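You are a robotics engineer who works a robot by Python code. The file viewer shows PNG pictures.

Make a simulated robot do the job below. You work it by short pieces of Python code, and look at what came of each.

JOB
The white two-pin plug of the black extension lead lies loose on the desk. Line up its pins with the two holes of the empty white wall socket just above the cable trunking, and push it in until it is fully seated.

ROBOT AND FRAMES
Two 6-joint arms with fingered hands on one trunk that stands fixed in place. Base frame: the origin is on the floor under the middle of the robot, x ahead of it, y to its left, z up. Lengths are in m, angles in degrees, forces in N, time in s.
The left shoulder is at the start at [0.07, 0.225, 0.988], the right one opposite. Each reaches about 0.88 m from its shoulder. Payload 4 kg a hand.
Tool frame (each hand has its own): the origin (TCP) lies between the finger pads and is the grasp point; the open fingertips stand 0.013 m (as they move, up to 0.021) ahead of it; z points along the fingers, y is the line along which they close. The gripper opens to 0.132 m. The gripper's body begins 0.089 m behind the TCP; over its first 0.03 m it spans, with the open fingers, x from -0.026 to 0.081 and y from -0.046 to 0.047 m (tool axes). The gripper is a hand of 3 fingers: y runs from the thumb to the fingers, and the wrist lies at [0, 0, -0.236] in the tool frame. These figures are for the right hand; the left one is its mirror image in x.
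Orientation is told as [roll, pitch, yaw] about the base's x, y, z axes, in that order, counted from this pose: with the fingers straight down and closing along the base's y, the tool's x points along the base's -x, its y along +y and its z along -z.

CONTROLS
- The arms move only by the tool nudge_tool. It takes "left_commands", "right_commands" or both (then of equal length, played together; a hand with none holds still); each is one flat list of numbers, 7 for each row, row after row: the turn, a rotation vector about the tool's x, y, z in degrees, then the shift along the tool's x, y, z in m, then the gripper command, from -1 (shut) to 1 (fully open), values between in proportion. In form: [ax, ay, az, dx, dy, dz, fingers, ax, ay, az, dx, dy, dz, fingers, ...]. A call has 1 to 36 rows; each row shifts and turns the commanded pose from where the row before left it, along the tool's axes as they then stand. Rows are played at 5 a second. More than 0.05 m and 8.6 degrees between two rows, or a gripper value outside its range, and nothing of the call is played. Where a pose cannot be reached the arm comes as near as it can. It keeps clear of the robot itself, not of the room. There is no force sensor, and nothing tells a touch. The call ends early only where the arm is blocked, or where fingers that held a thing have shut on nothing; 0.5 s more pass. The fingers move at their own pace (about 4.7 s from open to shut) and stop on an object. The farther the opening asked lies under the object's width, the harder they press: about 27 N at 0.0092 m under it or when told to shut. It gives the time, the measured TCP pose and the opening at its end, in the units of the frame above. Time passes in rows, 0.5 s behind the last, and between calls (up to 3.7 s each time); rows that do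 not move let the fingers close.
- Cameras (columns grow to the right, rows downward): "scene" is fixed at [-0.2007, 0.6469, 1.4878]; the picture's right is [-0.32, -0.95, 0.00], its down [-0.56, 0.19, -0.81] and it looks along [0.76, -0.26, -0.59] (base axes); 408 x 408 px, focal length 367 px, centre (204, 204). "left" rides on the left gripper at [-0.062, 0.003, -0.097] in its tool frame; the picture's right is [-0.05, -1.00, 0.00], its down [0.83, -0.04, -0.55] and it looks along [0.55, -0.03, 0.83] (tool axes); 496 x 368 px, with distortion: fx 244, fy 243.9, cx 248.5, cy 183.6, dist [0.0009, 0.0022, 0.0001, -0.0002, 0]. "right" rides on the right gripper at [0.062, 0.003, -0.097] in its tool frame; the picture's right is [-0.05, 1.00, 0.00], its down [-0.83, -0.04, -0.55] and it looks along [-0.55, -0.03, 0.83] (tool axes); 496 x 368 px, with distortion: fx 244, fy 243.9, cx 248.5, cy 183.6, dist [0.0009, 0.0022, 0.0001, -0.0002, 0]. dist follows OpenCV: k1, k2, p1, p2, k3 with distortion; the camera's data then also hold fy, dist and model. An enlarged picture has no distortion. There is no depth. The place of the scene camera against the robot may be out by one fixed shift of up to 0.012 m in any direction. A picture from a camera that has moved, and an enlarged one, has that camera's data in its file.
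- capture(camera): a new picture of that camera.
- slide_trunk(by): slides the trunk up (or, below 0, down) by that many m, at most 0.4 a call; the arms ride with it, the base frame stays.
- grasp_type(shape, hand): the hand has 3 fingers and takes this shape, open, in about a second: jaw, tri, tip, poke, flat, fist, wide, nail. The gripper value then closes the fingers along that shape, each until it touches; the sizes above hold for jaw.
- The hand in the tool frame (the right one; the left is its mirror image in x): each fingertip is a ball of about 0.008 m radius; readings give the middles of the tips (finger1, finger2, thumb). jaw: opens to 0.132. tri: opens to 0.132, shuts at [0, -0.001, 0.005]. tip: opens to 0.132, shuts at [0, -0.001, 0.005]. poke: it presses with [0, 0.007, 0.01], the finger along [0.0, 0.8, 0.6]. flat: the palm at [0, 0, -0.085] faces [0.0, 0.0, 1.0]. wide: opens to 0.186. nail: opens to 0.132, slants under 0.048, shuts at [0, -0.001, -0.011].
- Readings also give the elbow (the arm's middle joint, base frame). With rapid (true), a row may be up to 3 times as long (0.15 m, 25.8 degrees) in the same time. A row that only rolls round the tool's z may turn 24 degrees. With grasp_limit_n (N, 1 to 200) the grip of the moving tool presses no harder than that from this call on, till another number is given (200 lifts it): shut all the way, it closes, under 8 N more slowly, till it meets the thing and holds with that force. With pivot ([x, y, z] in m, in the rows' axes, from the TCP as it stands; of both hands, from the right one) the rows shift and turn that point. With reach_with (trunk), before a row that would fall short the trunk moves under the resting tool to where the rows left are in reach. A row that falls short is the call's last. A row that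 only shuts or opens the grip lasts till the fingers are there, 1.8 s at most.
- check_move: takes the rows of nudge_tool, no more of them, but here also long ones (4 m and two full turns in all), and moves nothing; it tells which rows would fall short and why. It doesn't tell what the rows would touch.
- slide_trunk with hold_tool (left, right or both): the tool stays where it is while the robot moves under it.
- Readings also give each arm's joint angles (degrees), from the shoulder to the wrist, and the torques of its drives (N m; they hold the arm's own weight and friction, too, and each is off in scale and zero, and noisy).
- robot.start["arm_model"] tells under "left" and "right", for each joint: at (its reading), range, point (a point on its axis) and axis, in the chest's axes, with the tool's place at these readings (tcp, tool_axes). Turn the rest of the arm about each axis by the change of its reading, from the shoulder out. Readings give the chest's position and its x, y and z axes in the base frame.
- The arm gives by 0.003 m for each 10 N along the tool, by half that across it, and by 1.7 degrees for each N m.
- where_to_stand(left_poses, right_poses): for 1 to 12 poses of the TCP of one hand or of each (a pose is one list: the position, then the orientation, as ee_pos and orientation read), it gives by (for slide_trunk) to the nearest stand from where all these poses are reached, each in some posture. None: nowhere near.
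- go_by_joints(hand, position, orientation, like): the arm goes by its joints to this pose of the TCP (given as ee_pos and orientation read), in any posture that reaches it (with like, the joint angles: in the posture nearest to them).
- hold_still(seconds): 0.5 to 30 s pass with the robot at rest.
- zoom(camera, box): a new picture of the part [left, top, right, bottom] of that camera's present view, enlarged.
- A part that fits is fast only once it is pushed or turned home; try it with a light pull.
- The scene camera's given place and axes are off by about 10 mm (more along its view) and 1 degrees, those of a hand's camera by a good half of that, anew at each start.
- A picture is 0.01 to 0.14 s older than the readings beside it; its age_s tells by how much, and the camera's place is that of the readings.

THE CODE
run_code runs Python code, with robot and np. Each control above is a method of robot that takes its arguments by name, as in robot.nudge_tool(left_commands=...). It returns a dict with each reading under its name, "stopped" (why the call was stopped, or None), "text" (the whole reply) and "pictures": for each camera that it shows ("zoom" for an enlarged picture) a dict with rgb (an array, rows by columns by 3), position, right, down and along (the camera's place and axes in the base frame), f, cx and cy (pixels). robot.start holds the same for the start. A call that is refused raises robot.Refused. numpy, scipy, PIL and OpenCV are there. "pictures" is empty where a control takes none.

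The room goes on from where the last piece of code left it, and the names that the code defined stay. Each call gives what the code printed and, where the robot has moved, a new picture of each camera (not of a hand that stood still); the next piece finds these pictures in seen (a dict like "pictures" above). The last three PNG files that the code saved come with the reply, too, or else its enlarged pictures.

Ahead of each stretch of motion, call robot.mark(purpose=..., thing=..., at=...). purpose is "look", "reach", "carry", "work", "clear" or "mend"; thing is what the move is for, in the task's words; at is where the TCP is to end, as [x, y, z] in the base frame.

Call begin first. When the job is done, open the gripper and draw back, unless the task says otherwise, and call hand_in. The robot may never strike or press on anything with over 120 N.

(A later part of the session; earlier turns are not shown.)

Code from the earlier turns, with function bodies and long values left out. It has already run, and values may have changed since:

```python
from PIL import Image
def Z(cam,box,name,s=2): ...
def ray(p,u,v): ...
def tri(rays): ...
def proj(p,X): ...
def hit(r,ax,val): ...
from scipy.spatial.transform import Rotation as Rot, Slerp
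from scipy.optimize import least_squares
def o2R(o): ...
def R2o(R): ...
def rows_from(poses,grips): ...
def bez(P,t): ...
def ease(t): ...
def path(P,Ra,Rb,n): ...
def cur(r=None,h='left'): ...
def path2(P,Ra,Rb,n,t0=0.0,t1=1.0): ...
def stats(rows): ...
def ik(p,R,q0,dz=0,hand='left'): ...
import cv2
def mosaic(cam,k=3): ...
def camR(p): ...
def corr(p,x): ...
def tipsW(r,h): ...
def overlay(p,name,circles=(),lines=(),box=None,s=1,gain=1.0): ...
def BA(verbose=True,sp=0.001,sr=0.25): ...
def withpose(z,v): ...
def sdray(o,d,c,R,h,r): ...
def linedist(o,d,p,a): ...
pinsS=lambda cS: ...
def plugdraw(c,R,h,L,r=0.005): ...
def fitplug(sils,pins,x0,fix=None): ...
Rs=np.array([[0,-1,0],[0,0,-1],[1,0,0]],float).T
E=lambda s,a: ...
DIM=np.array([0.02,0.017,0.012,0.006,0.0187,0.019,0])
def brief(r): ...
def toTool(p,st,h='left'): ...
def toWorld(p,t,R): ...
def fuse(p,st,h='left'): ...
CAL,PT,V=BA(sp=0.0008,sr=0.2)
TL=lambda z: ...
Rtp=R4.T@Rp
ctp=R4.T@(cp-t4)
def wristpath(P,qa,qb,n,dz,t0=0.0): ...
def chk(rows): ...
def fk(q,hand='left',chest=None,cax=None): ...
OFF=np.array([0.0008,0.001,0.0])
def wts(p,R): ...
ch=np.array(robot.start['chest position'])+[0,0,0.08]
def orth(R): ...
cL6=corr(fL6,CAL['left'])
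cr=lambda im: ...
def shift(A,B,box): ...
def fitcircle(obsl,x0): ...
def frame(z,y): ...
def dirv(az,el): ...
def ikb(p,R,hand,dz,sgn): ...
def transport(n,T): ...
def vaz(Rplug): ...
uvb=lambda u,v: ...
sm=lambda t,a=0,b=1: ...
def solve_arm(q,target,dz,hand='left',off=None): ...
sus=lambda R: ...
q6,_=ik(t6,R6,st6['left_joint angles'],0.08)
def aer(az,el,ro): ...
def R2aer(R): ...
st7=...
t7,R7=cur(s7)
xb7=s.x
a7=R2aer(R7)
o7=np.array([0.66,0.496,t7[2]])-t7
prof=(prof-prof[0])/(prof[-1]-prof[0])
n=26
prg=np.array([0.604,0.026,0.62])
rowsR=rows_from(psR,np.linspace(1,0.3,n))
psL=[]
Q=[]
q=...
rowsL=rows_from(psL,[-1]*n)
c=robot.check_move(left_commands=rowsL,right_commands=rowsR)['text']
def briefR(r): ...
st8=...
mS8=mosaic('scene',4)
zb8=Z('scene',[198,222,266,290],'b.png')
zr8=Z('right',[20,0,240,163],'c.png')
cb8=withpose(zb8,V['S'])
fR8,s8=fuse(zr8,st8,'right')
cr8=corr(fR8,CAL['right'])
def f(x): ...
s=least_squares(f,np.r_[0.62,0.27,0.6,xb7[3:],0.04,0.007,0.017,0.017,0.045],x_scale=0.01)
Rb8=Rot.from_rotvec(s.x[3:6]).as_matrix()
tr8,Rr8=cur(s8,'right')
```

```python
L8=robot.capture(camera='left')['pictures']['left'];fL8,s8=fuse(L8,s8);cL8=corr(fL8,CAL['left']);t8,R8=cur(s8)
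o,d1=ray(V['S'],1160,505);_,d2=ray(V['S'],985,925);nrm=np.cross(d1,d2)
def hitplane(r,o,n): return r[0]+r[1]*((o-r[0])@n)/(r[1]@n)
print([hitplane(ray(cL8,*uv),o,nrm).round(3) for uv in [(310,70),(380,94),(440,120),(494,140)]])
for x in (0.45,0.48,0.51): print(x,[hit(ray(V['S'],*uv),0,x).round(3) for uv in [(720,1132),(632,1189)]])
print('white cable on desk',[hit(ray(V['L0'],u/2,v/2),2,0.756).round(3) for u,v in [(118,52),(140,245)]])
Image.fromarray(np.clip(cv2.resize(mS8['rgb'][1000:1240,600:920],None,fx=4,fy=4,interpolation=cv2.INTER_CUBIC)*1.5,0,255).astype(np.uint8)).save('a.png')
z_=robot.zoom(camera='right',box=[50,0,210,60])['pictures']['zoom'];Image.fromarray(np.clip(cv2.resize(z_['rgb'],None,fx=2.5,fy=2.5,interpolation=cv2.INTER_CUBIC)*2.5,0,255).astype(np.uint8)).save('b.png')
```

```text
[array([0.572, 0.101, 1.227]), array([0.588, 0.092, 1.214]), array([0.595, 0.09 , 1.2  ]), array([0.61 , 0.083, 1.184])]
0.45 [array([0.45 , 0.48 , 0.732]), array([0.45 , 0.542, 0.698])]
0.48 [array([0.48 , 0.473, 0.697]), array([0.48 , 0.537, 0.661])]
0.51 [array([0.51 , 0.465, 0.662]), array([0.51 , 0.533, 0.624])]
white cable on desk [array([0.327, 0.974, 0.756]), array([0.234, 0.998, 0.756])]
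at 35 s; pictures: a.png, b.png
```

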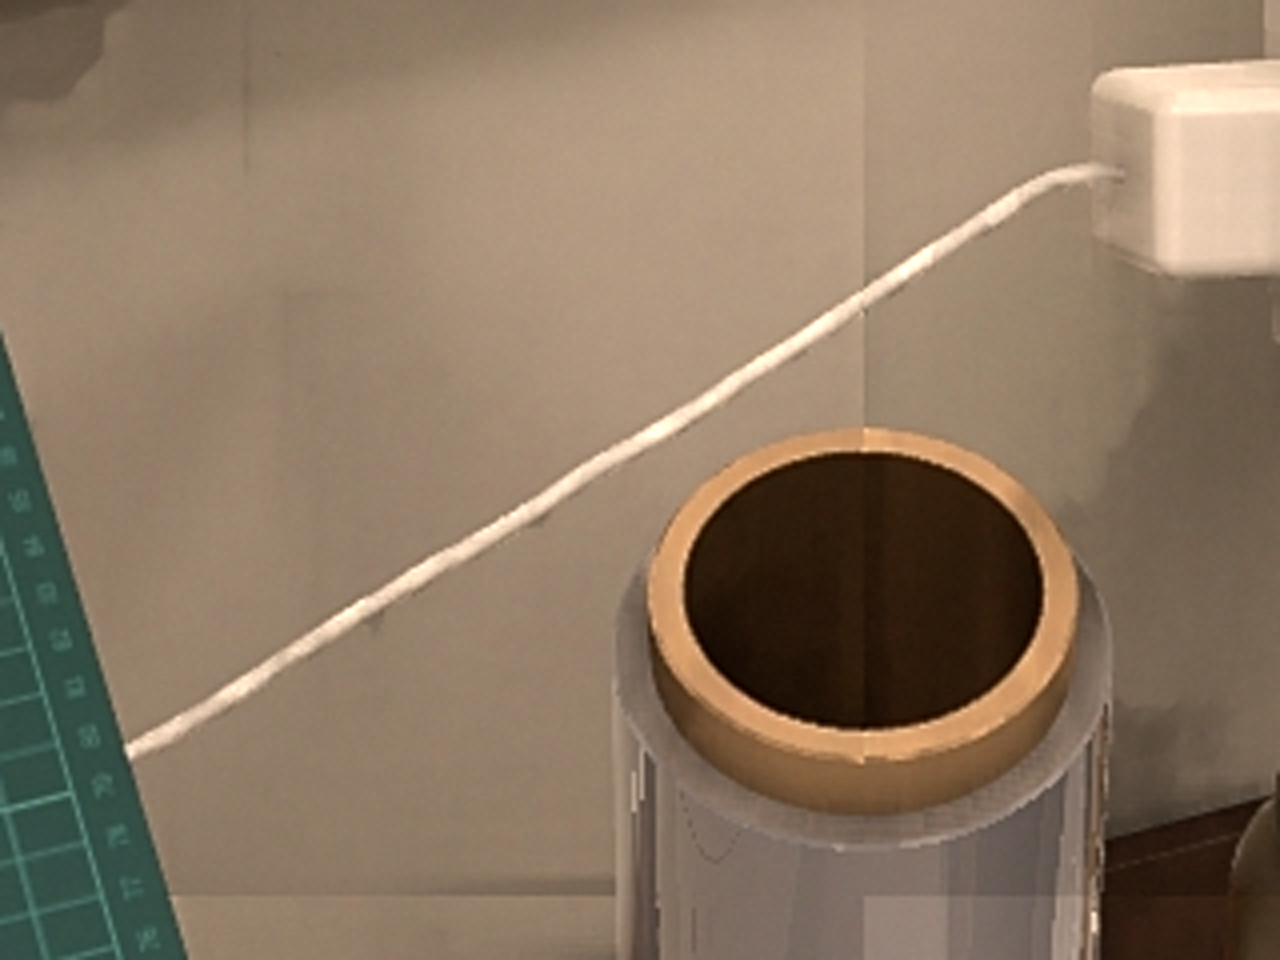

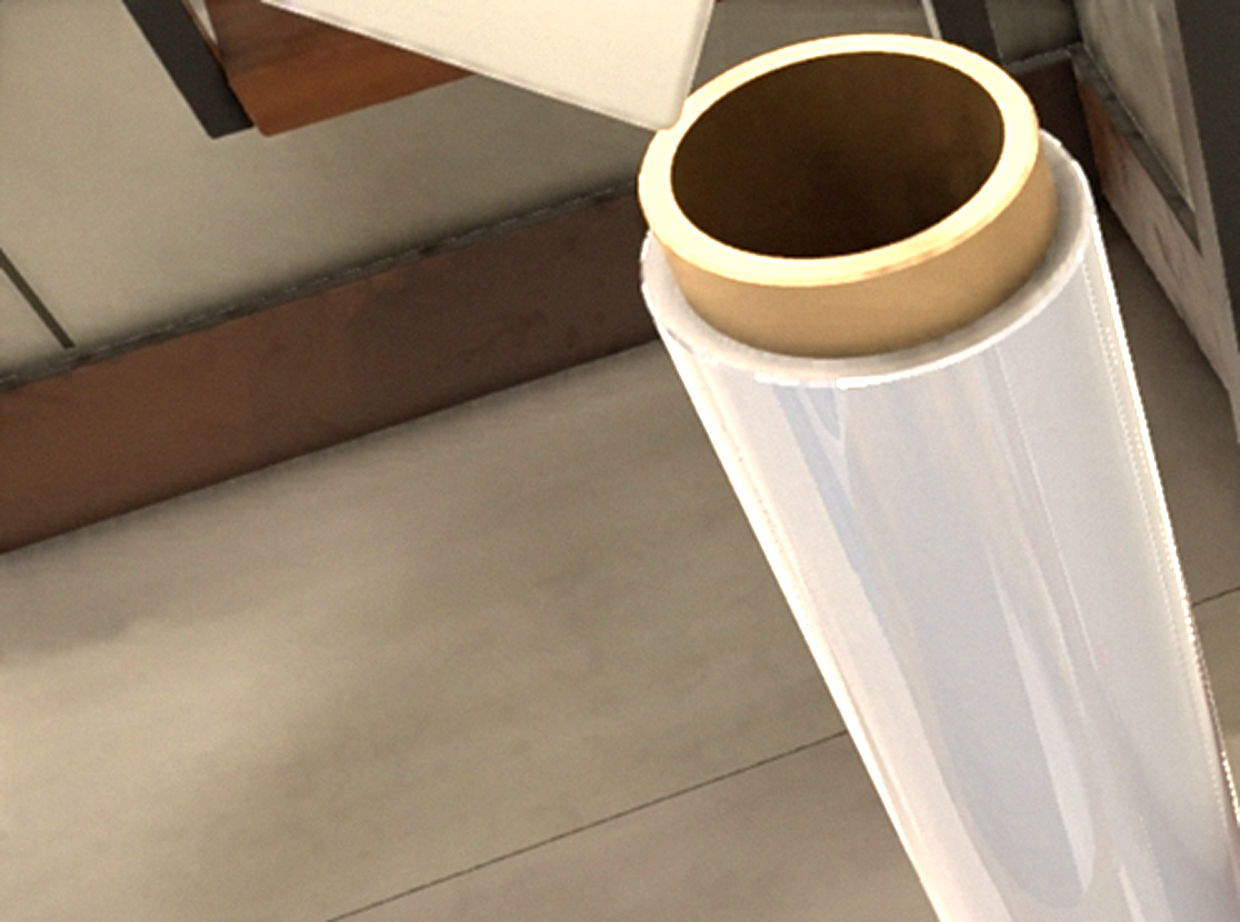

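```python
hc=np.array([0.7923,0.1419,0.7149])
Ri=Rs@Rtp.T;pin=lambda so:hc+[-0.012-so,0,0]-Ri@ctp
print(R2aer(Ri),R2aer(R8))
Lway=[(t8,R8),(np.array([0.62,0.2,1.05]),aer(0,-5,20)),(np.array([0.62,0.24,0.87]),aer(20,-38,90)),(np.array([0.68,0.2,0.78]),aer(15,-30,150)),(pin(0.04),Ri),(pin(0.0),Ri)]
q=np.array(st8['left_joint angles'])
for p,R in Lway: q,e=ik(p,R,q,0.08);print(q.round(0))
def holdpose(c,az,el,tilt):
    w=dirv(az,el);u=frame(w,[np.sin(np.radians(tilt)),0,np.cos(np.radians(tilt))])[:,1]
    return np.array(c)-0.007*w,np.array([u,np.cross(w,u),w]).T
for c,az,el,tilt in [((0.45,0.265,0.58),85,-10,40),((0.43,0.265,0.58),85,-10,40),((0.43,0.265,0.58),85,-10,90),((0.45,0.265,0.60),85,-10,90),((0.47,0.265,0.62),85,-10,40),((0.47,0.265,0.68),85,0,40),((0.40,0.265,0.56),85,-10,60)]:
    p,R=holdpose(c,az,el,tilt);q,e=ik(p,R,[80,-20,0,50,90,-70,-60],0.08,'right')
    Rw=[(tr8,Rr8),(p-0.1*R[:,2],R)]+[(p,R)]*4
    print(c,tilt,q.round(0),round(e,3),[l[:200] for l in robot.check_move(left_commands=rows_from(Lway,[-1]*5),right_commands=rows_from(Rw,[0.6]*5))['text'].split('\n') if 'fingertips' not in l])
```

```text
[ 13.0188   0.3407 179.9177] [-44.6959  32.9797   3.2683]
[156.   8.   0. 113. -44.  89.  29.]
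[159. -12.   0. 136.   4.  62.  30.]
[144. -16.   0. 122.  31.  29.  91.]
[121. -17.   0. 106.  30.  44. 151.]
[ 86. -17.   0.  69.  31.  77. 171.]
[ 82. -15.   0.  57.  30.  70. 166.]
(0.45, 0.265, 0.58) 40 [ 63. -26.   0.  46. 112. -61. -37.] 0.0 ["left hand would fall short: row 2, 3, 4, 5 (row 2: the arm would meet the robot's body; short by 0.162 m and 74.0 degrees; another posture of the arm reaches the last pose; with reach_with the robot l", "right hand would fall short: row 2, 3, 4, 5 (row 2: the arm would meet the robot's body; short by 0.059 m and 0.0 degrees; no clear posture reaches the last pose from here; with reach_with the robot l"]
(0.43, 0.265, 0.58) 40 [ 65. -28.   0.  52. 116. -63. -42.] 0.0 ["left hand would fall short: row 2, 3, 4, 5 (row 2: the arm would meet the robot's body; short by 0.162 m and 74.0 degrees; another posture of the arm reaches the last pose; with reach_with the robot l", "right hand would fall short: row 2, 3, 4, 5 (row 2: the arm would meet the robot's body; short by 0.069 m and 0.0 degrees; no clear posture reaches the last pose from here; with reach_with the robot l"]
(0.43, 0.265, 0.58) 90 [ 65. -28.   0.  52. 116. -63.   7.] 0.0 ["left hand would fall short: row 2, 3, 4, 5 (row 2: the arm would meet the robot's body; short by 0.161 m and 74.0 degrees; another posture of the arm reaches the last pose; with reach_with the robot l", "right hand would fall short: row 2, 3, 4, 5 (row 2: the arm would meet the robot's body; short by 0.069 m and 0.0 degrees; no clear posture reaches the last pose from here; with reach_with the robot l"]
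(0.45, 0.265, 0.6) 90 [ 69. -28.   0.  54. 116. -63.  10.] 0.0 ["left hand would fall short: row 2, 3, 4, 5 (row 2: the arm would meet the robot's body; short by 0.161 m and 74.0 degrees; another posture of the arm reaches the last pose; with reach_with the robot l", "right hand would fall short: row 2, 3, 4, 5 (row 2: the arm would meet the robot's body; short by 0.067 m and 0.0 degrees; no clear posture reaches the last pose from here; with reach_with the robot l"]
(0.47, 0.265, 0.62) 40 [ 73. -28.   0.  55. 116. -63. -37.] 0.0 ["left hand would fall short: row 2, 3, 4, 5 (row 2: the arm would meet the robot's body; short by 0.162 m and 74.0 degrees; another posture of the arm reaches the last pose; with reach_with the robot l", "right hand would fall short: row 2, 3, 4, 5 (row 2: the arm would meet the robot's body; short by 0.061 m and 0.0 degrees; no clear posture reaches the last pose from here; with reach_with the robot l"]
(0.47, 0.265, 0.68) 40 [ 78. -29.   0.  61. 121. -75. -39.] 0.0 ["left hand would fall short: row 2, 3, 4, 5 (row 2: the arm would meet the robot's body; short by 0.162 m and 74.0 degrees; another posture of the arm reaches the last pose; with reach_with the robot l", 'right hand would fall short: row 2, 3, 4, 5 (row 2: joint 2 at its end (1 is at the shoulder); short by 0.06 m and 0.0 degrees; no clear posture reaches the last pose from here; with reach_with the ro']
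(0.4, 0.265, 0.56) 60 [ 61. -28.   0.  52. 117. -63. -26.] 0.0 ["left hand would fall short: row 2, 3, 4, 5 (row 2: the arm would meet the robot's body; short by 0.162 m and 74.0 degrees; another posture of the arm reaches the last pose; with reach_with the robot l", "right hand would fall short: row 2, 3, 4, 5 (row 2: the arm would meet the robot's body; short by 0.075 m and 0.0 degrees; no clear posture reaches the last pose from here; with reach_with the robot l"]
at 35 s; pictures: scene
```

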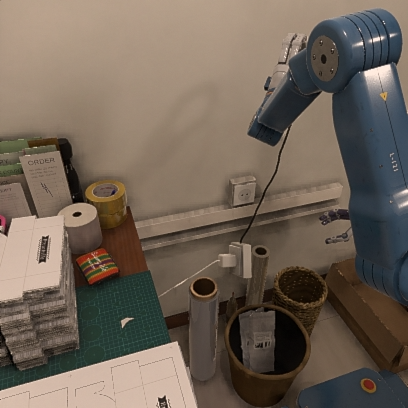

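```python
print(chk(rows_from(Lway,[-1]*5)))
def chkR(poses,g=0.6): return robot.check_move(right_commands=rows_from(poses,[g]*(len(poses)-1)))['text'].split('\n')[0]
for j1 in (45,55,65,75,85):
    out=[]
    for j2 in (-25,-23,-21,-19,-17,-14):
        q=[j1,j2,0,28,95,-65,-40];p,R,pts=fk(q,'right',ch);R=orth(R);p=p+OFF
        c=chkR([(tr8,Rr8),(p-0.08*R[:,2]-[0.03,0,0],R),(p,R)])
        if 'every row' in c: print(j1,j2,'tcp',p.round(3),'dir',R[:,2].round(2),'wrist',(p-0.236*R[:,2]).round(3));break
        else: print('   ',j1,j2,c[28:120])
```

```text
left hand would fall short: row 2, 3, 4, 5 (row 2: the arm would meet the robot's body; short by 0.162 m and 74.0 degrees; another posture of the arm reaches the last pose; with reach_with the robot looks for a place from which the rows are in reach)
    45 -25  row 2 (row 2: the arm would meet the robot's body; short by 0.083 m and 0.0 degrees; no cle
    45 -23  row 2 (row 2: the arm would meet the robot's body; short by 0.06 m and 0.0 degrees; no clea
    45 -21  row 2 (row 2: the arm would meet the robot's body; short by 0.037 m and 0.0 degrees; no cle
    45 -19  row 2 (row 2: the arm would meet the robot's body; short by 0.017 m and 0.0 degrees; no cle
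    45 -17  row 2 (row 2: the arm is stretched; short by 0.007 m and 0.0 degrees; the last pose is in r
45 -14 tcp [0.403 0.155 0.478] dir [ 0.03  0.98 -0.22] wrist [ 0.396 -0.076  0.53 ]
    55 -25  row 2 (row 2: the arm would meet the robot's body; short by 0.062 m and 0.0 degrees; no cle
    55 -23  row 2 (row 2: the arm would meet the robot's body; short by 0.037 m and 0.0 degrees; no cle
    55 -21  row 2 (row 2: the arm would meet the robot's body; short by 0.012 m and 0.0 degrees; no cle
    55 -19  row 2 (row 2: the arm is stretched; short by 0.007 m and 0.0 degrees; the last pose is in r
    55 -17  row 2 (row 2: the arm is stretched; short by 0.009 m and 0.0 degrees; the last pose is in r
    55 -14  row 2 (row 2: the arm is stretched; short by 0.007 m and 0.0 degrees; the last pose is in r
    65 -25  row 2 (row 2: the arm would meet the robot's body; short by 0.044 m and 0.0 degrees; no cle
    65 -23  row 2 (row 2: the arm would meet the robot's body; short by 0.015 m and 0.0 degrees; no cle
    65 -21  row 2 (row 2: the arm is stretched; short by 0.01 m and 0.0 degrees; the last pose is in re
    65 -19  row 2 (row 2: the arm is stretched; short by 0.008 m and 0.0 degrees; the last pose is in r
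    65 -17  row 2 (row 2: the arm is stretched; short by 0.008 m and 0.0 degrees; the last pose is in r
    65 -14  row 2 (row 2: the arm is stretched; short by 0.008 m and 0.0 degrees; the last pose is in r
    75 -25  row 2 (row 2: the arm would meet the robot's body; short by 0.013 m and 0.0 degrees; no cle
    75 -23  row 2 (row 2: joint 2 at its end (1 is at the shoulder); short by 0.009 m and 0.0 degrees; 
    75 -21  row 2 (row 2: the arm is stretched; short by 0.01 m and 0.0 degrees; the last pose is in re
    75 -19  row 2 (row 2: the arm is stretched; short by 0.008 m and 0.0 degrees; the last pose is in r
    75 -17  row 2 (row 2: the arm is stretched; short by 0.009 m and 0.0 degrees; the last pose is in r
    75 -14  row 2 (row 2: the arm is stretched; short by 0.009 m and 0.0 degrees; the last pose is in r
    85 -25  row 2 (row 2: joint 2 at its end (1 is at the shoulder); short by 0.01 m and 0.0 degrees; n
    85 -23  row 2 (row 2: the arm is stretched; short by 0.011 m and 0.0 degrees; the last pose is in r
    85 -21  row 2 (row 2: the arm is stretched; short by 0.012 m and 0.0 degrees; the last pose is in r
    85 -19  row 2 (row 2: the arm is stretched; short by 0.013 m and 0.0 degrees; the last pose is in r
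    85 -17  row 2 (row 2: the arm is stretched; short by 0.012 m and 0.0 degrees; the last pose is in r
    85 -14  row 2 (row 2: the arm is stretched; short by 0.012 m and 0.0 degrees; the last pose is in r
at 35 s; pictures: scene
```

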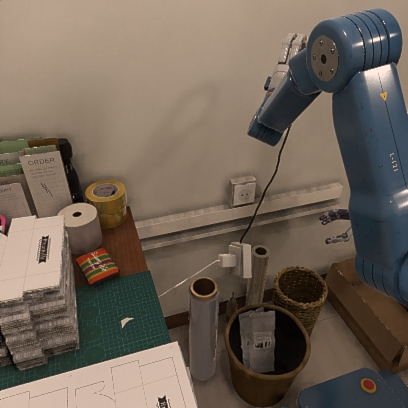

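```python
q8,_=ik(t8,R8,st8['left_joint angles'],0.08)
def jposes(qs,ns,hand='left',chh=None):
    out=[];Q=[]
    for a,b,n in zip(qs[:-1],qs[1:],ns):
        for i in range(n): Q.append(np.array(a,float)+(np.array(b,float)-a)*i/n)
    Q.append(np.array(qs[-1],float))
    for q in Q: p,R,_=fk(q,hand,ch if chh is None else chh);out.append((p+OFF,orth(R)))
    return out,Q
qi40=[86,-17,0,69,31,77,171];qi0=[82,-15,0,57,30,70,166]
for qs,ns in [([q8,[140,10,0,115,-20,40,80],q6,[105,0,0,90,5,50,160],qi40,qi0],[6,6,6,6,2]),([q8,[130,8,0,115,0,70,90],[100,0,0,90,15,70,160],qi40,qi0],[8,8,6,2]),([q8,[144,-16,0,122,31,29,91]],[12]),([q8,[120,8,0,100,0,60,30],[120,-20,0,100,0,60,30]],[4,14])]:
    ps,Q=jposes(qs,ns);print(chk(rows_from(ps,[-1]*(len(ps)-1)))[:260])
```

```text
every row is in reach
every row is in reach
every row is in reach
every row is in reach
at 35 s; pictures: scene
```

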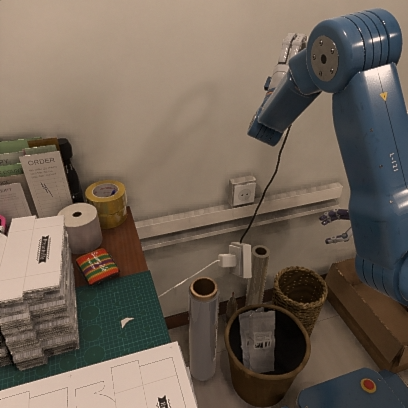

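```python
a8=R2aer(R8);S8=t8+E('z',a8[0]-a7[0])@o7;print(S8)
nA=22;tt=np.linspace(0,4.4,441);vel=np.gradient(sm(tt,0,4.4-1.57));vel=np.convolve(vel,np.ones(157)/157)[:441];prof=np.cumsum(vel);prof=(prof-prof[0])/(prof[-1]-prof[0])
q=q8.copy();psA=[];Q=[]
for i in range(nA+1):
    w=prof[i*20];w2=0.5*w+0.5*sm(i/nA,0,0.9)
    S_=bez([S8,(0.62,0.3,1.28),(0.64,0.495,1.25)],w)
    a=a8+(np.array([48,24,3])-a8)*w2+[0,28*w*(1-w),0];R=aer(*a);p=S_-E('z',a[0]-a7[0])@o7
    q,e=ik(p,R,q,0.08);psA.append((p,R));Q.append(q)
print(np.min(Q,0).round(),np.max(Q,0).round())
Rv=frame(dirv(65,-10),dirv(-25,0));pv=np.array([0.71,-0.03,0.83])
psR=path2([tr8,[0.60,-0.09,0.76],pv],Rr8,Rv,nA);print(ik(pv,Rv,st8['right_joint angles'],0.08,'right')[0].round())
rowsA=rows_from(psA,[-1]*nA);rowsR=rows_from(psR,[0.3]*nA);print(stats(rowsA),robot.check_move(left_commands=rowsA,right_commands=rowsR)['text'][:60])
def planB(t,R):
    a_=R2aer(R);s_=t+sus(R);n=36;ps=[];q=Q[-1].copy();QQ=[]
    for i in range(n+1):
        u=i/n;w=0.8*sm(u,0.3,1)+0.2*max(0,(u-0.3)/0.7)
        xy=bez([s_[:2],(0.675,0.46),(0.715,0.37),(0.735,0.25)],w)
        z=s_[2]+(0.745-s_[2])*(0.9*sm(u,0,0.92)+0.1*u)
        Rr=aer(a_[0]+(5-a_[0])*sm(u,0.35,1),a_[1]+(-42-a_[1])*(0.9*sm(u,0,0.8)+0.1*u),a_[2]+(140-a_[2])*(0.4*sm(u,0.42,1)+0.6*max(0,(u-0.42)/0.58)))
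        p=np.r_[xy,z]-sus(Rr);q,e=ik(p,Rr,q,0.08);ps.append((p,Rr));QQ.append(q)
        if i%3==0: print(i,q.round(0),p.round(3),'exit',(-Rr@Rtp[:,0]).round(2))
    return ps,QQ
psB,QB=planB(*psA[-1]);print(stats(rows_from(psB,[-1]*36)),chk(rows_from(psA[::2]+psB[2::2],[-1]*29)))
```

```text
[0.6214 0.0606 1.2539]
[156.   8.   0. 113. -44.  80. -47.] [175.  45.   0. 130.  14.  89.  29.]
[106.   2.   0.  71. 104. -69. -57.]
(22, np.float64(7.91), np.float64(0.0368)) every row is in reach
left fingertips at the last pose, as n
0 [169.  36.   0. 119.  14.  87. -47.] [0.583 0.5   1.25 ] exit [ 0.85 -0.51  0.14]
3 [169.  36.   0. 120.  16.  87. -47.] [0.583 0.5   1.235] exit [ 0.85 -0.51  0.13]
6 [168.  36.   0. 122.  19.  86. -46.] [0.582 0.499 1.202] exit [ 0.86 -0.5   0.11]
9 [166.  36.   0. 124.  24.  83. -44.] [0.582 0.499 1.155] exit [ 0.87 -0.49  0.09]
12 [163.  36.   0. 125.  30.  79. -42.] [0.583 0.498 1.097] exit [ 0.87 -0.48  0.05]
15 [158.  35.   0. 123.  34.  72. -40.] [0.594 0.494 1.034] exit [ 0.87 -0.5   0.01]
18 [152.  34.   0. 120.  35.  62. -24.] [0.611 0.48  0.968] exit [ 0.85 -0.48  0.2 ]
21 [145.  30.   0. 116.  33.  50.  -1.] [0.631 0.449 0.904] exit [ 0.84 -0.36  0.41]
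24 [136.  22.   0. 112.  29.  40.  30.] [0.65  0.401 0.846] exit [ 0.82 -0.13  0.55]
27 [129.  13.   0. 108.  22.  33.  64.] [0.668 0.342 0.798] exit [0.79 0.15 0.6 ]
30 [123.   4.   0. 103.  15.  31.  96.] [0.685 0.283 0.765] exit [0.71 0.42 0.56]
33 [120.  -2.   0.  99.  12.  29. 121.] [0.697 0.234 0.749] exit [0.62 0.64 0.45]
36 [119.  -6.   0.  96.  13.  27. 137.] [0.707 0.206 0.745] exit [0.52 0.8  0.31]
(36, np.float64(6.9), np.float64(0.0264)) every row is in reach
at 35 s; pictures: scene
```

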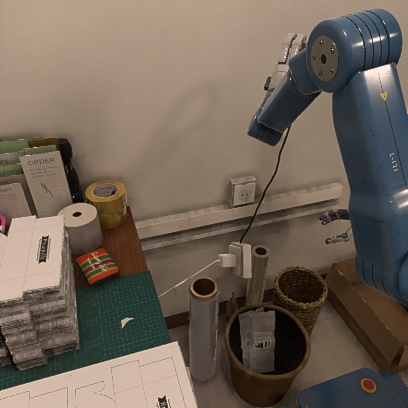

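```python
q=q8.copy();psA=[];Q=[]
for i in range(nA+1):
    w=prof[i*20];w2=0.5*w+0.5*sm(i/nA,0,0.9)
    S_=bez([S8,(0.66,0.3,1.28),(0.66,0.495,1.25)],w)
    a=a8+(np.array([52,23,3])-a8)*w2+[0,28*w*(1-w),0];R=aer(*a);p=S_-E('z',a[0]-a7[0])@o7
    q,e=ik(p,R,q,0.08);psA.append((p,R));Q.append(q)
print(np.min(Q,0).round(),np.max(Q,0).round())
rowsA=rows_from(psA,[-1]*nA);c=robot.check_move(left_commands=rowsA,right_commands=rowsR)['text'];print(stats(rowsA),c[:40])
if 'every row' in c and stats(rowsA)[1]<8.6:
    robot.mark(purpose='mend',thing='block of the extension lead',at=[float(v) for v in psB[-1][0]])
    last=robot.nudge_tool(left_commands=rowsA,right_commands=rowsR);brief(last);briefR(last);st9=last
```

```text
[156.   8.   0. 113. -44.  83. -43.] [169.  33.   0. 126.  24.  89.  29.]
(22, np.float64(8.25), np.float64(0.0361)) every row is in reach
left fingertips at
stopped None
clock 40.2
left_ee_pos [0.6049, 0.4963, 1.253]
left_orientation [112.9, -2.5, -39.4]
left_gripper_width 0.0298
left_fingertips [[-0.0122, 0.0224, 0.0051], [0.012, 0.0222, 0.005], [-0.0001, -0.0228, 0.0025]]
left_joint angles [163.8, 26.4, 0.0, 113.2, 24.1, 85.7, -43.0]
left_joint torques [10.68, -8.62, 1.1, -7.96, -1.63, 1.52, -0.11]
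right_ee_pos [0.7097, -0.0309, 0.8301]
right_orientation [-0.8, 79.8, -116.0]
right_gripper_width 0.0858
right_fingertips [[0.012, 0.0507, 0.0051], [-0.012, 0.0511, 0.0056], [-0.0008, -0.0522, 0.0041]]
right_joint angles [105.8, 2.0, 0.0, 71.1, 103.8, -68.5, -57.0]
right_joint torques [19.18, 0.81, 0.45, -3.69, 0.32, -0.77, -0.04]
at 41 s; pictures: scene, right, left
```

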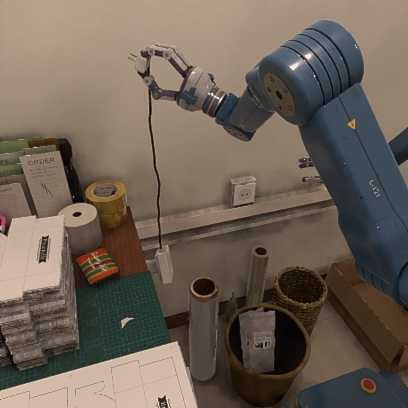

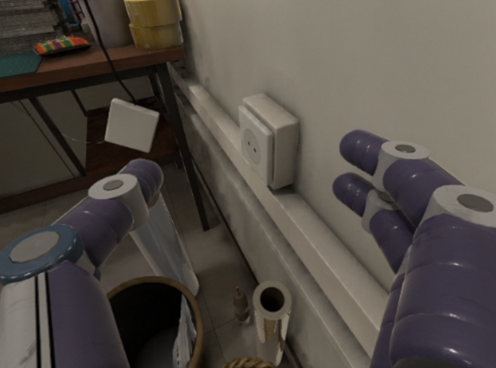

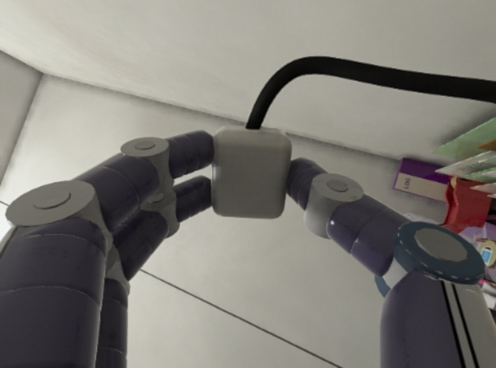

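```python
def ZG(cam,box,name,s=2,g=1.0,gam=1.0):
    p=robot.zoom(camera=cam,box=box)['pictures']['zoom']
    im=cv2.resize(p['rgb'],None,fx=s,fy=s,interpolation=cv2.INTER_CUBIC)/255.
    Image.fromarray((np.clip(im*g,0,1)**gam*255).astype(np.uint8)).save(name);return p
zr9=ZG('right',[0,50,200,198],'a.png',2.6,2.0,0.7);zr9s=ZG('right',[200,88,340,192],'b.png',2,1.4);zb9=ZG('scene',[130,230,198,298],'c.png',2,1.4)
```

```text
at 41 s; pictures: a.png, b.png, c.png
```

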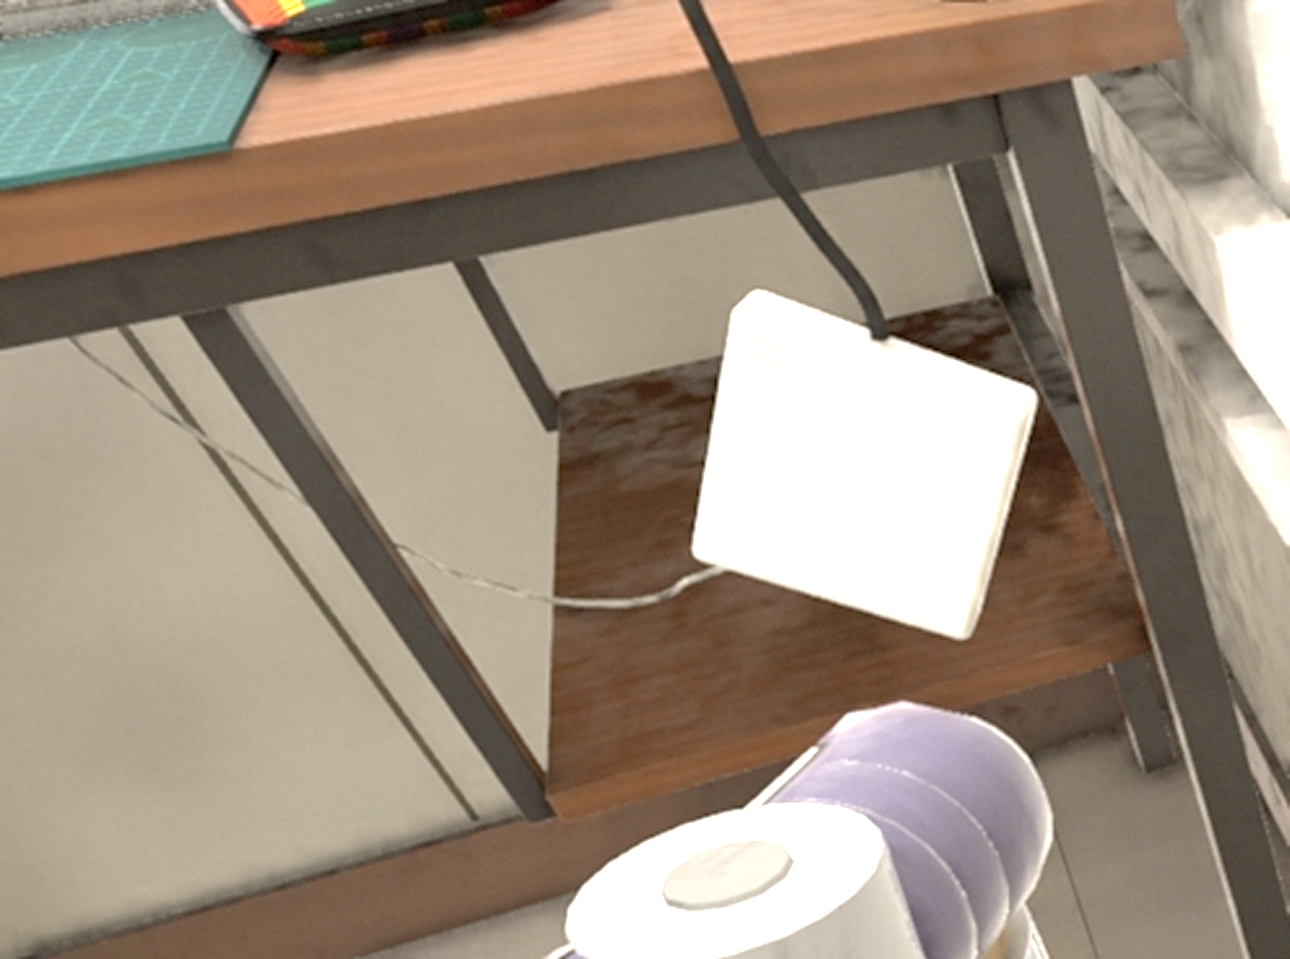

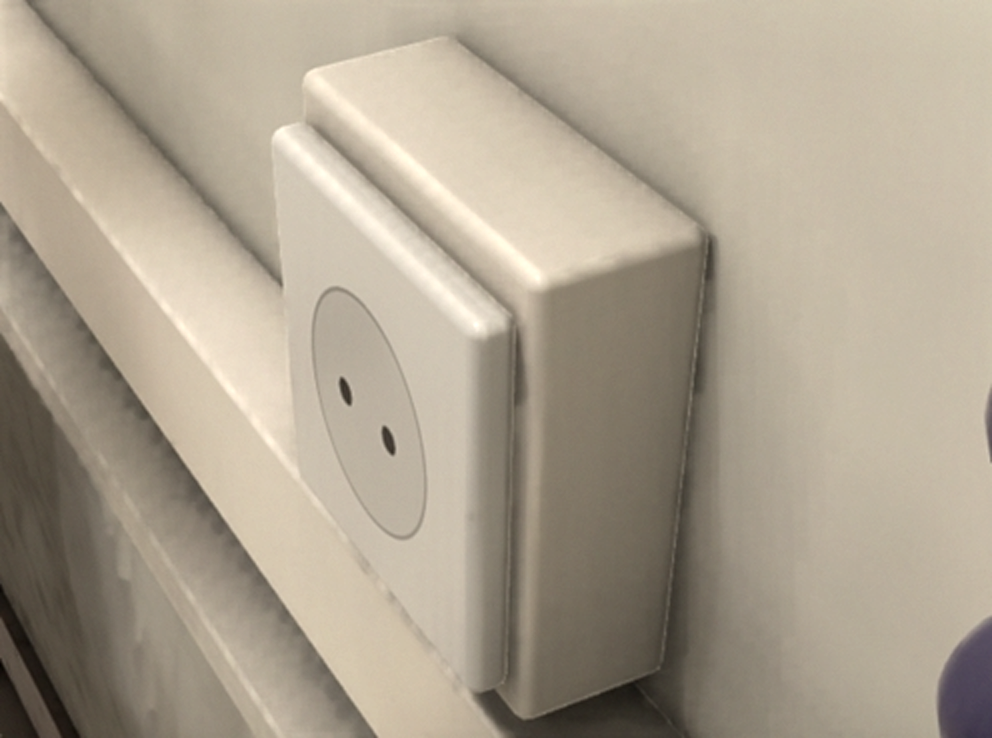

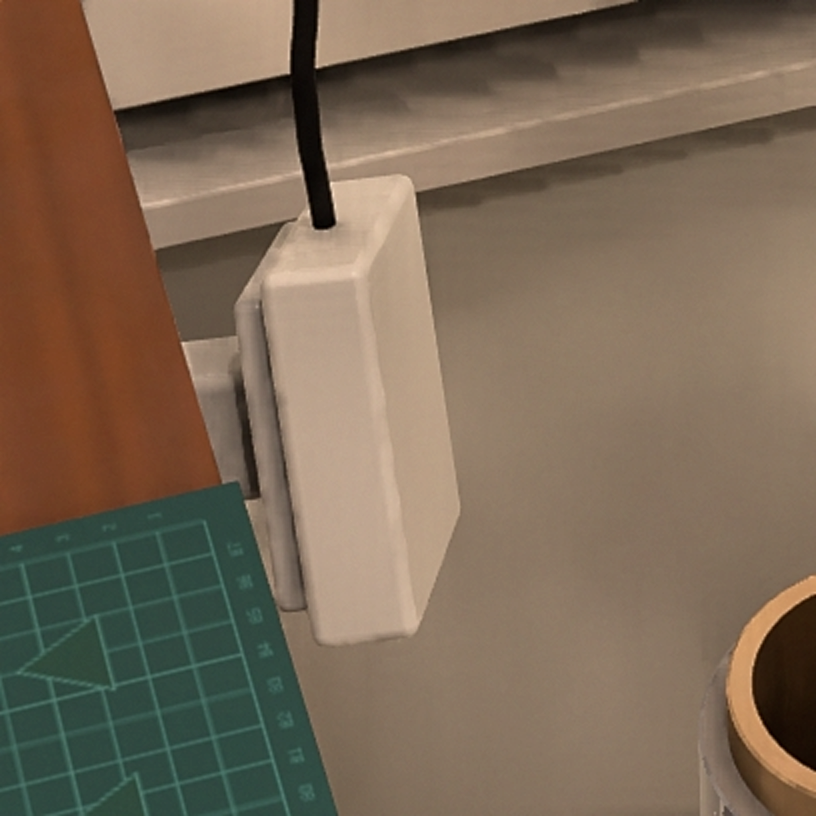

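```python
fL9,s9=fuse(seen['left'],st9);fR9,s9=fuse(zr9s,s9,'right');t9,R9=cur(s9);cr9=corr(fR9,CAL['right'])
print([proj(cr9,hc+[0,s*0.0095,0])*2 for s in (1,-1)])
c9=withpose(zr9,cr9)
print('apron',[hit(ray(c9,u/2.6,v/2.6),1,0.585).round(3) for u,v in [(240,303),(1005,152)]],'shelf',[hit(ray(c9,u/2.6,v/2.6),1,0.6125).round(3) for u,v in [(547,797),(560,819),(1140,625)]])
print('attach',tri([ray(c9,880/2.6,336/2.6),ray(withpose(zb9,V['S']),324/2,227/2)]))
psB,QB=planB(t9,R9);rows=rows_from(psB,[-1]*36);c=chk(rows);print(stats(rows),c)
if 'every row' in c:
    robot.mark(purpose='carry',thing='white two-pin plug',at=[float(v) for v in pin(0.035)])
    last=robot.nudge_tool(left_commands=rows);brief(last);st10=last
```

```text
[array([361.3864, 390.0995]), array([404.6229, 439.5938])]
apron [array([0.462, 0.585, 0.695]), array([0.728, 0.585, 0.694])] shelf [array([0.446, 0.612, 0.45 ]), array([0.445, 0.612, 0.437]), array([0.727, 0.612, 0.45 ])]
attach (array([0.661 , 0.498 , 0.6688]), [np.float64(0.00042654831987987905), np.float64(0.0004265483198798142)])
0 [164.  26.   0. 113.  24.  86. -43.] [0.604 0.496 1.252] exit [ 0.88 -0.45  0.13]
3 [163.  26.   0. 114.  26.  85. -42.] [0.604 0.495 1.238] exit [ 0.88 -0.45  0.13]
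6 [163.  26.   0. 116.  30.  83. -41.] [0.604 0.495 1.204] exit [ 0.89 -0.44  0.11]
9 [161.  25.   0. 118.  35.  80. -39.] [0.603 0.494 1.157] exit [ 0.9  -0.43  0.08]
12 [158.  25.   0. 119.  40.  75. -37.] [0.604 0.493 1.099] exit [ 0.9  -0.42  0.04]
15 [154.  26.   0. 118.  43.  69. -36.] [0.61  0.49  1.035] exit [ 0.9  -0.44  0.01]
18 [149.  27.   0. 117.  41.  60. -21.] [0.621 0.477 0.969] exit [ 0.88 -0.43  0.19]
21 [143.  26.   0. 115.  38.  49.   1.] [0.635 0.447 0.905] exit [ 0.86 -0.32  0.4 ]
24 [136.  20.   0. 111.  32.  40.  30.] [0.652 0.399 0.847] exit [ 0.83 -0.11  0.55]
27 [129.  12.   0. 107.  24.  33.  64.] [0.669 0.341 0.799] exit [0.78 0.16 0.6 ]
30 [123.   4.   0. 103.  16.  31.  96.] [0.685 0.282 0.765] exit [0.71 0.43 0.56]
33 [120.  -2.   0.  99.  13.  29. 121.] [0.697 0.234 0.749] exit [0.62 0.64 0.45]
36 [119.  -6.   0.  96.  13.  27. 137.] [0.707 0.206 0.745] exit [0.52 0.8  0.31]
(36, np.float64(6.85), np.float64(0.0261)) every row is in reach
stopped None
clock 48.9
left_ee_pos [0.7059, 0.208, 0.7447]
left_orientation [-40.5, -28.6, 65.7]
left_gripper_width 0.0298
left_fingertips [[-0.0122, 0.0224, 0.0051], [0.012, 0.0222, 0.005], [0.0005, -0.0237, 0.0045]]
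left_joint angles [118.5, -5.6, 0.0, 96.4, 12.3, 27.1, 137.6]
left_joint torques [14.2, -1.19, 1.09, -6.07, -0.03, 1.47, -0.19]
at 49 s; pictures: scene, left
```

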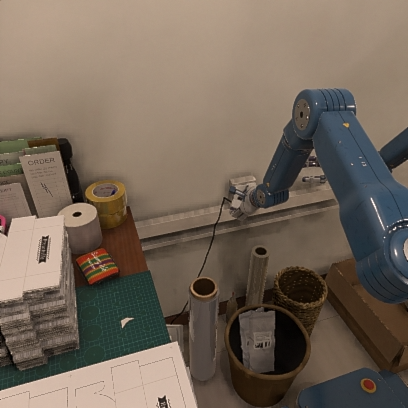

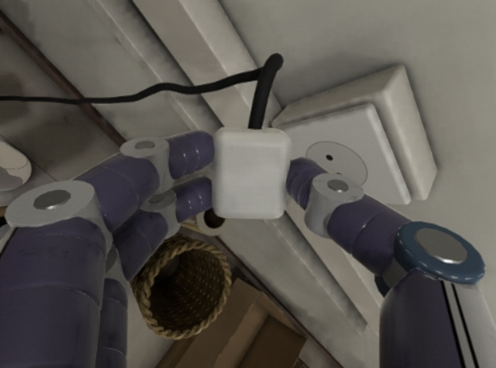

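```python
zL10=ZG('left',[200,100,380,234],'a.png',2.5,1.3);zr10=ZG('right',[130,60,290,179],'b.png',2.5,1.5);zb10=ZG('scene',[140,300,220,380],'c.png',2,1.6)
```

```text
at 49 s; pictures: a.png, b.png, c.png
```

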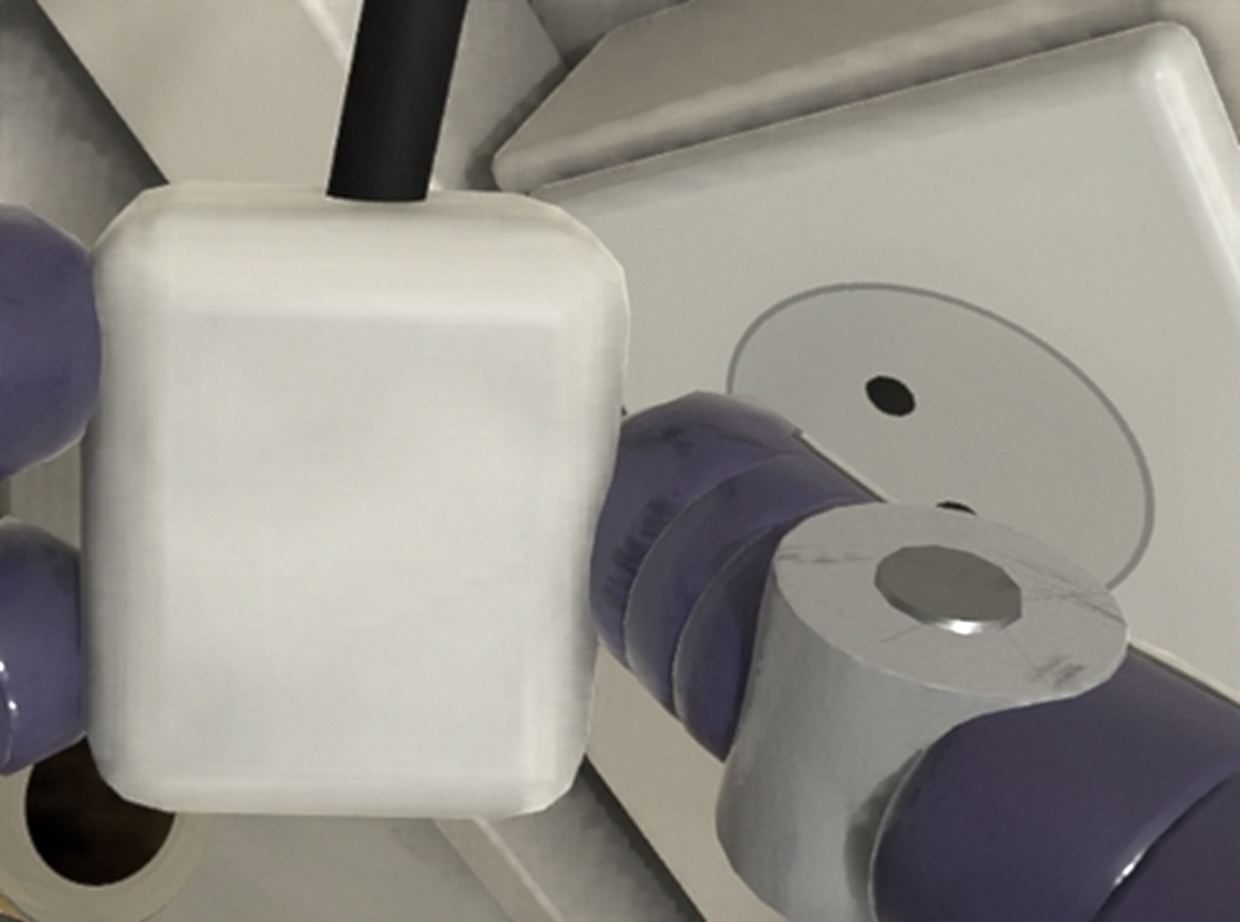

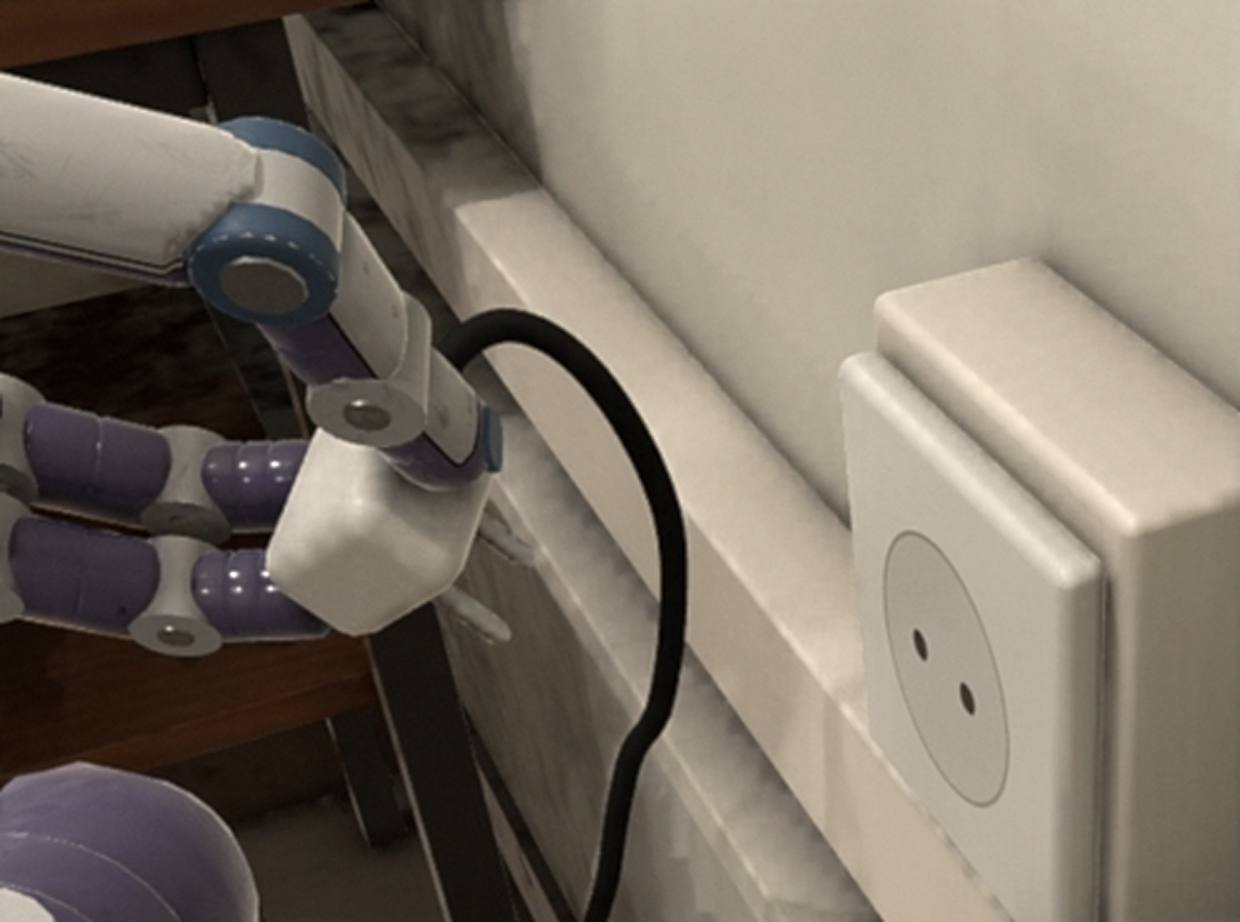

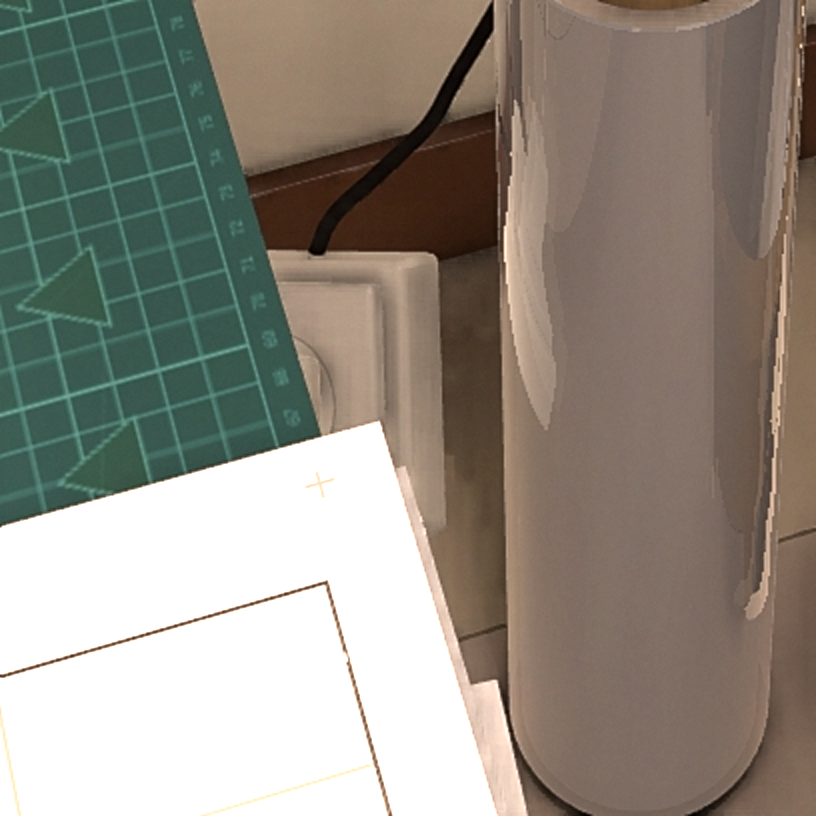

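```python
silL10=np.array([(170,182),(300,186),(480,191),(530,195),(562,208),(600,241),(623,268),(630,315),(622,420),(594,690),(588,740),(572,785),(546,810),(495,818),(340,815),(180,812),(135,804),(103,780),(88,738),(81,550),(97,245),(125,208),(146,189)])/2.5
x0t=np.r_[ctp,np.radians(R2o(Rtp)),DIM]
xt=fitplug([(TL(zL10),silL10,0.0002)],[],x0t,DIM)
def showt(x): print('in tool',x[:3]*1000,Rot.from_matrix(o2R(np.degrees(x[3:6]))).as_rotvec(degrees=True))
showt(xt)
fL10,s10=fuse(zL10,st10);t10,R10=cur(s10);cL10=corr(fL10,CAL['left'])
print('hole L',tri([ray(cL10,890/2.5,396/2.5),ray(cL6,1054,277.5),ray(V['S'],969,781),ray(V['R1'],1397,428)]),hit(ray(cL10,890/2.5,396/2.5),0,0.7923))
# re-aim right camera on the holes
def reaim(c,pts,uvs):
    s=least_squares(lambda x:np.r_[np.concatenate([proj(corr(c,x),P)-uv for P,uv in zip(pts,uvs)])/0.3,x[:3]/0.002,x[3:]/np.radians(0.3)],np.zeros(6),x_scale=0.001);print(s.x[:3]*1000,np.degrees(s.x[3:]),s.fun[:-6].round(1));return corr(c,s.x)
crs=reaim(cr9,[hc+[0,0.0095,0],hc-[0,0.0095,0]],[np.array([345.5,391])/2,np.array([389,440.5])/2])
ctp2=xt[:3];Rtp2=o2R(np.degrees(xt[3:6]))
overlay(withpose(zr10,crs),'a.png',lines=plugdraw(t10+R10@ctp2,R10@Rtp2,DIM[:3],DIM[4],DIM[3]),s=2.5,gain=1.5)
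```

```text
c [ 0.0002 -0.0008  0.0056] o [-178.9253  -13.9868  179.5924] dims [40.0278 33.9711 24.0004] r,L,sp,off [ 5.9898 18.7    19.      0.    ] cost 5.189577861704933 33
in tool [ 0.2395 -0.7621  5.5832] [-1.0197 13.9901 -0.2744]
hole L (array([0.7922, 0.1514, 0.7147]), [np.float64(0.00021880344531923017), np.float64(0.0005657612282161367), np.float64(0.00017905313894658607), np.float64(0.00018491985070423367)]) [0.7923 0.1511 0.7144]
[ 1.475  -0.1336  0.2656] [0.0144 0.257  0.0879] [ 0.4 -0.  -0.3  0. ]
at 49 s; pictures: a.png
```

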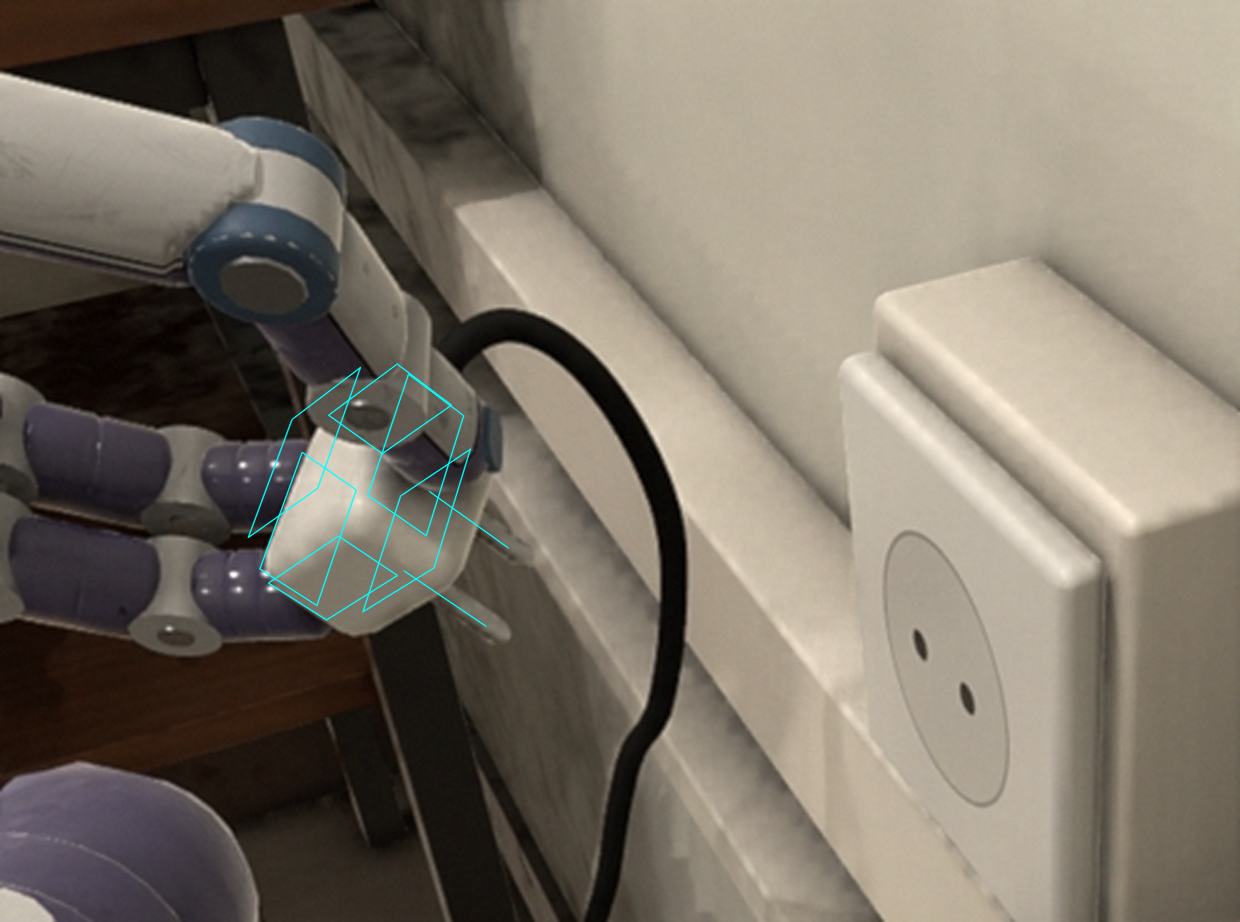

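```python
ctp=np.array([0.0005,-0.0008,0.0065]);Rtp=Rot.from_rotvec([-0.7,13.5,-0.2],degrees=True).as_matrix()
Ri=Rs@Rtp.T;pt=pin(0.036)
ps=path2([t10,[0.712,0.175,0.73],pt-[0.015,0,0],pt],R10,Ri,15);rows=rows_from(ps,[-1]*15);c=chk(rows);print(stats(rows),c,ik(pt,Ri,qi40,0.08)[0].round())
if 'every row' in c:
    last=robot.nudge_tool(left_commands=rows);brief(last);st11=last;print(pt,R2o(Ri))
```

```text
(15, np.float64(5.02), np.float64(0.0082)) every row is in reach [ 85. -17.   0.  67.  31.  77. 170.]
stopped None
clock 53.5
left_ee_pos [0.7427, 0.1404, 0.7137]
left_orientation [-90.6, -0.2, 103.6]
left_gripper_width 0.0299
left_fingertips [[-0.0122, 0.0224, 0.0051], [0.012, 0.0222, 0.005], [0.0005, -0.0237, 0.0045]]
left_joint angles [84.8, -17.1, 0.0, 66.0, 31.7, 76.1, 168.8]
left_joint torques [14.92, -1.71, 1.38, -5.24, -0.68, 1.75, -0.22]
[0.7379 0.1409 0.714 ] [-90.717   -0.1161 103.5009]
at 54 s; pictures: scene, left
```

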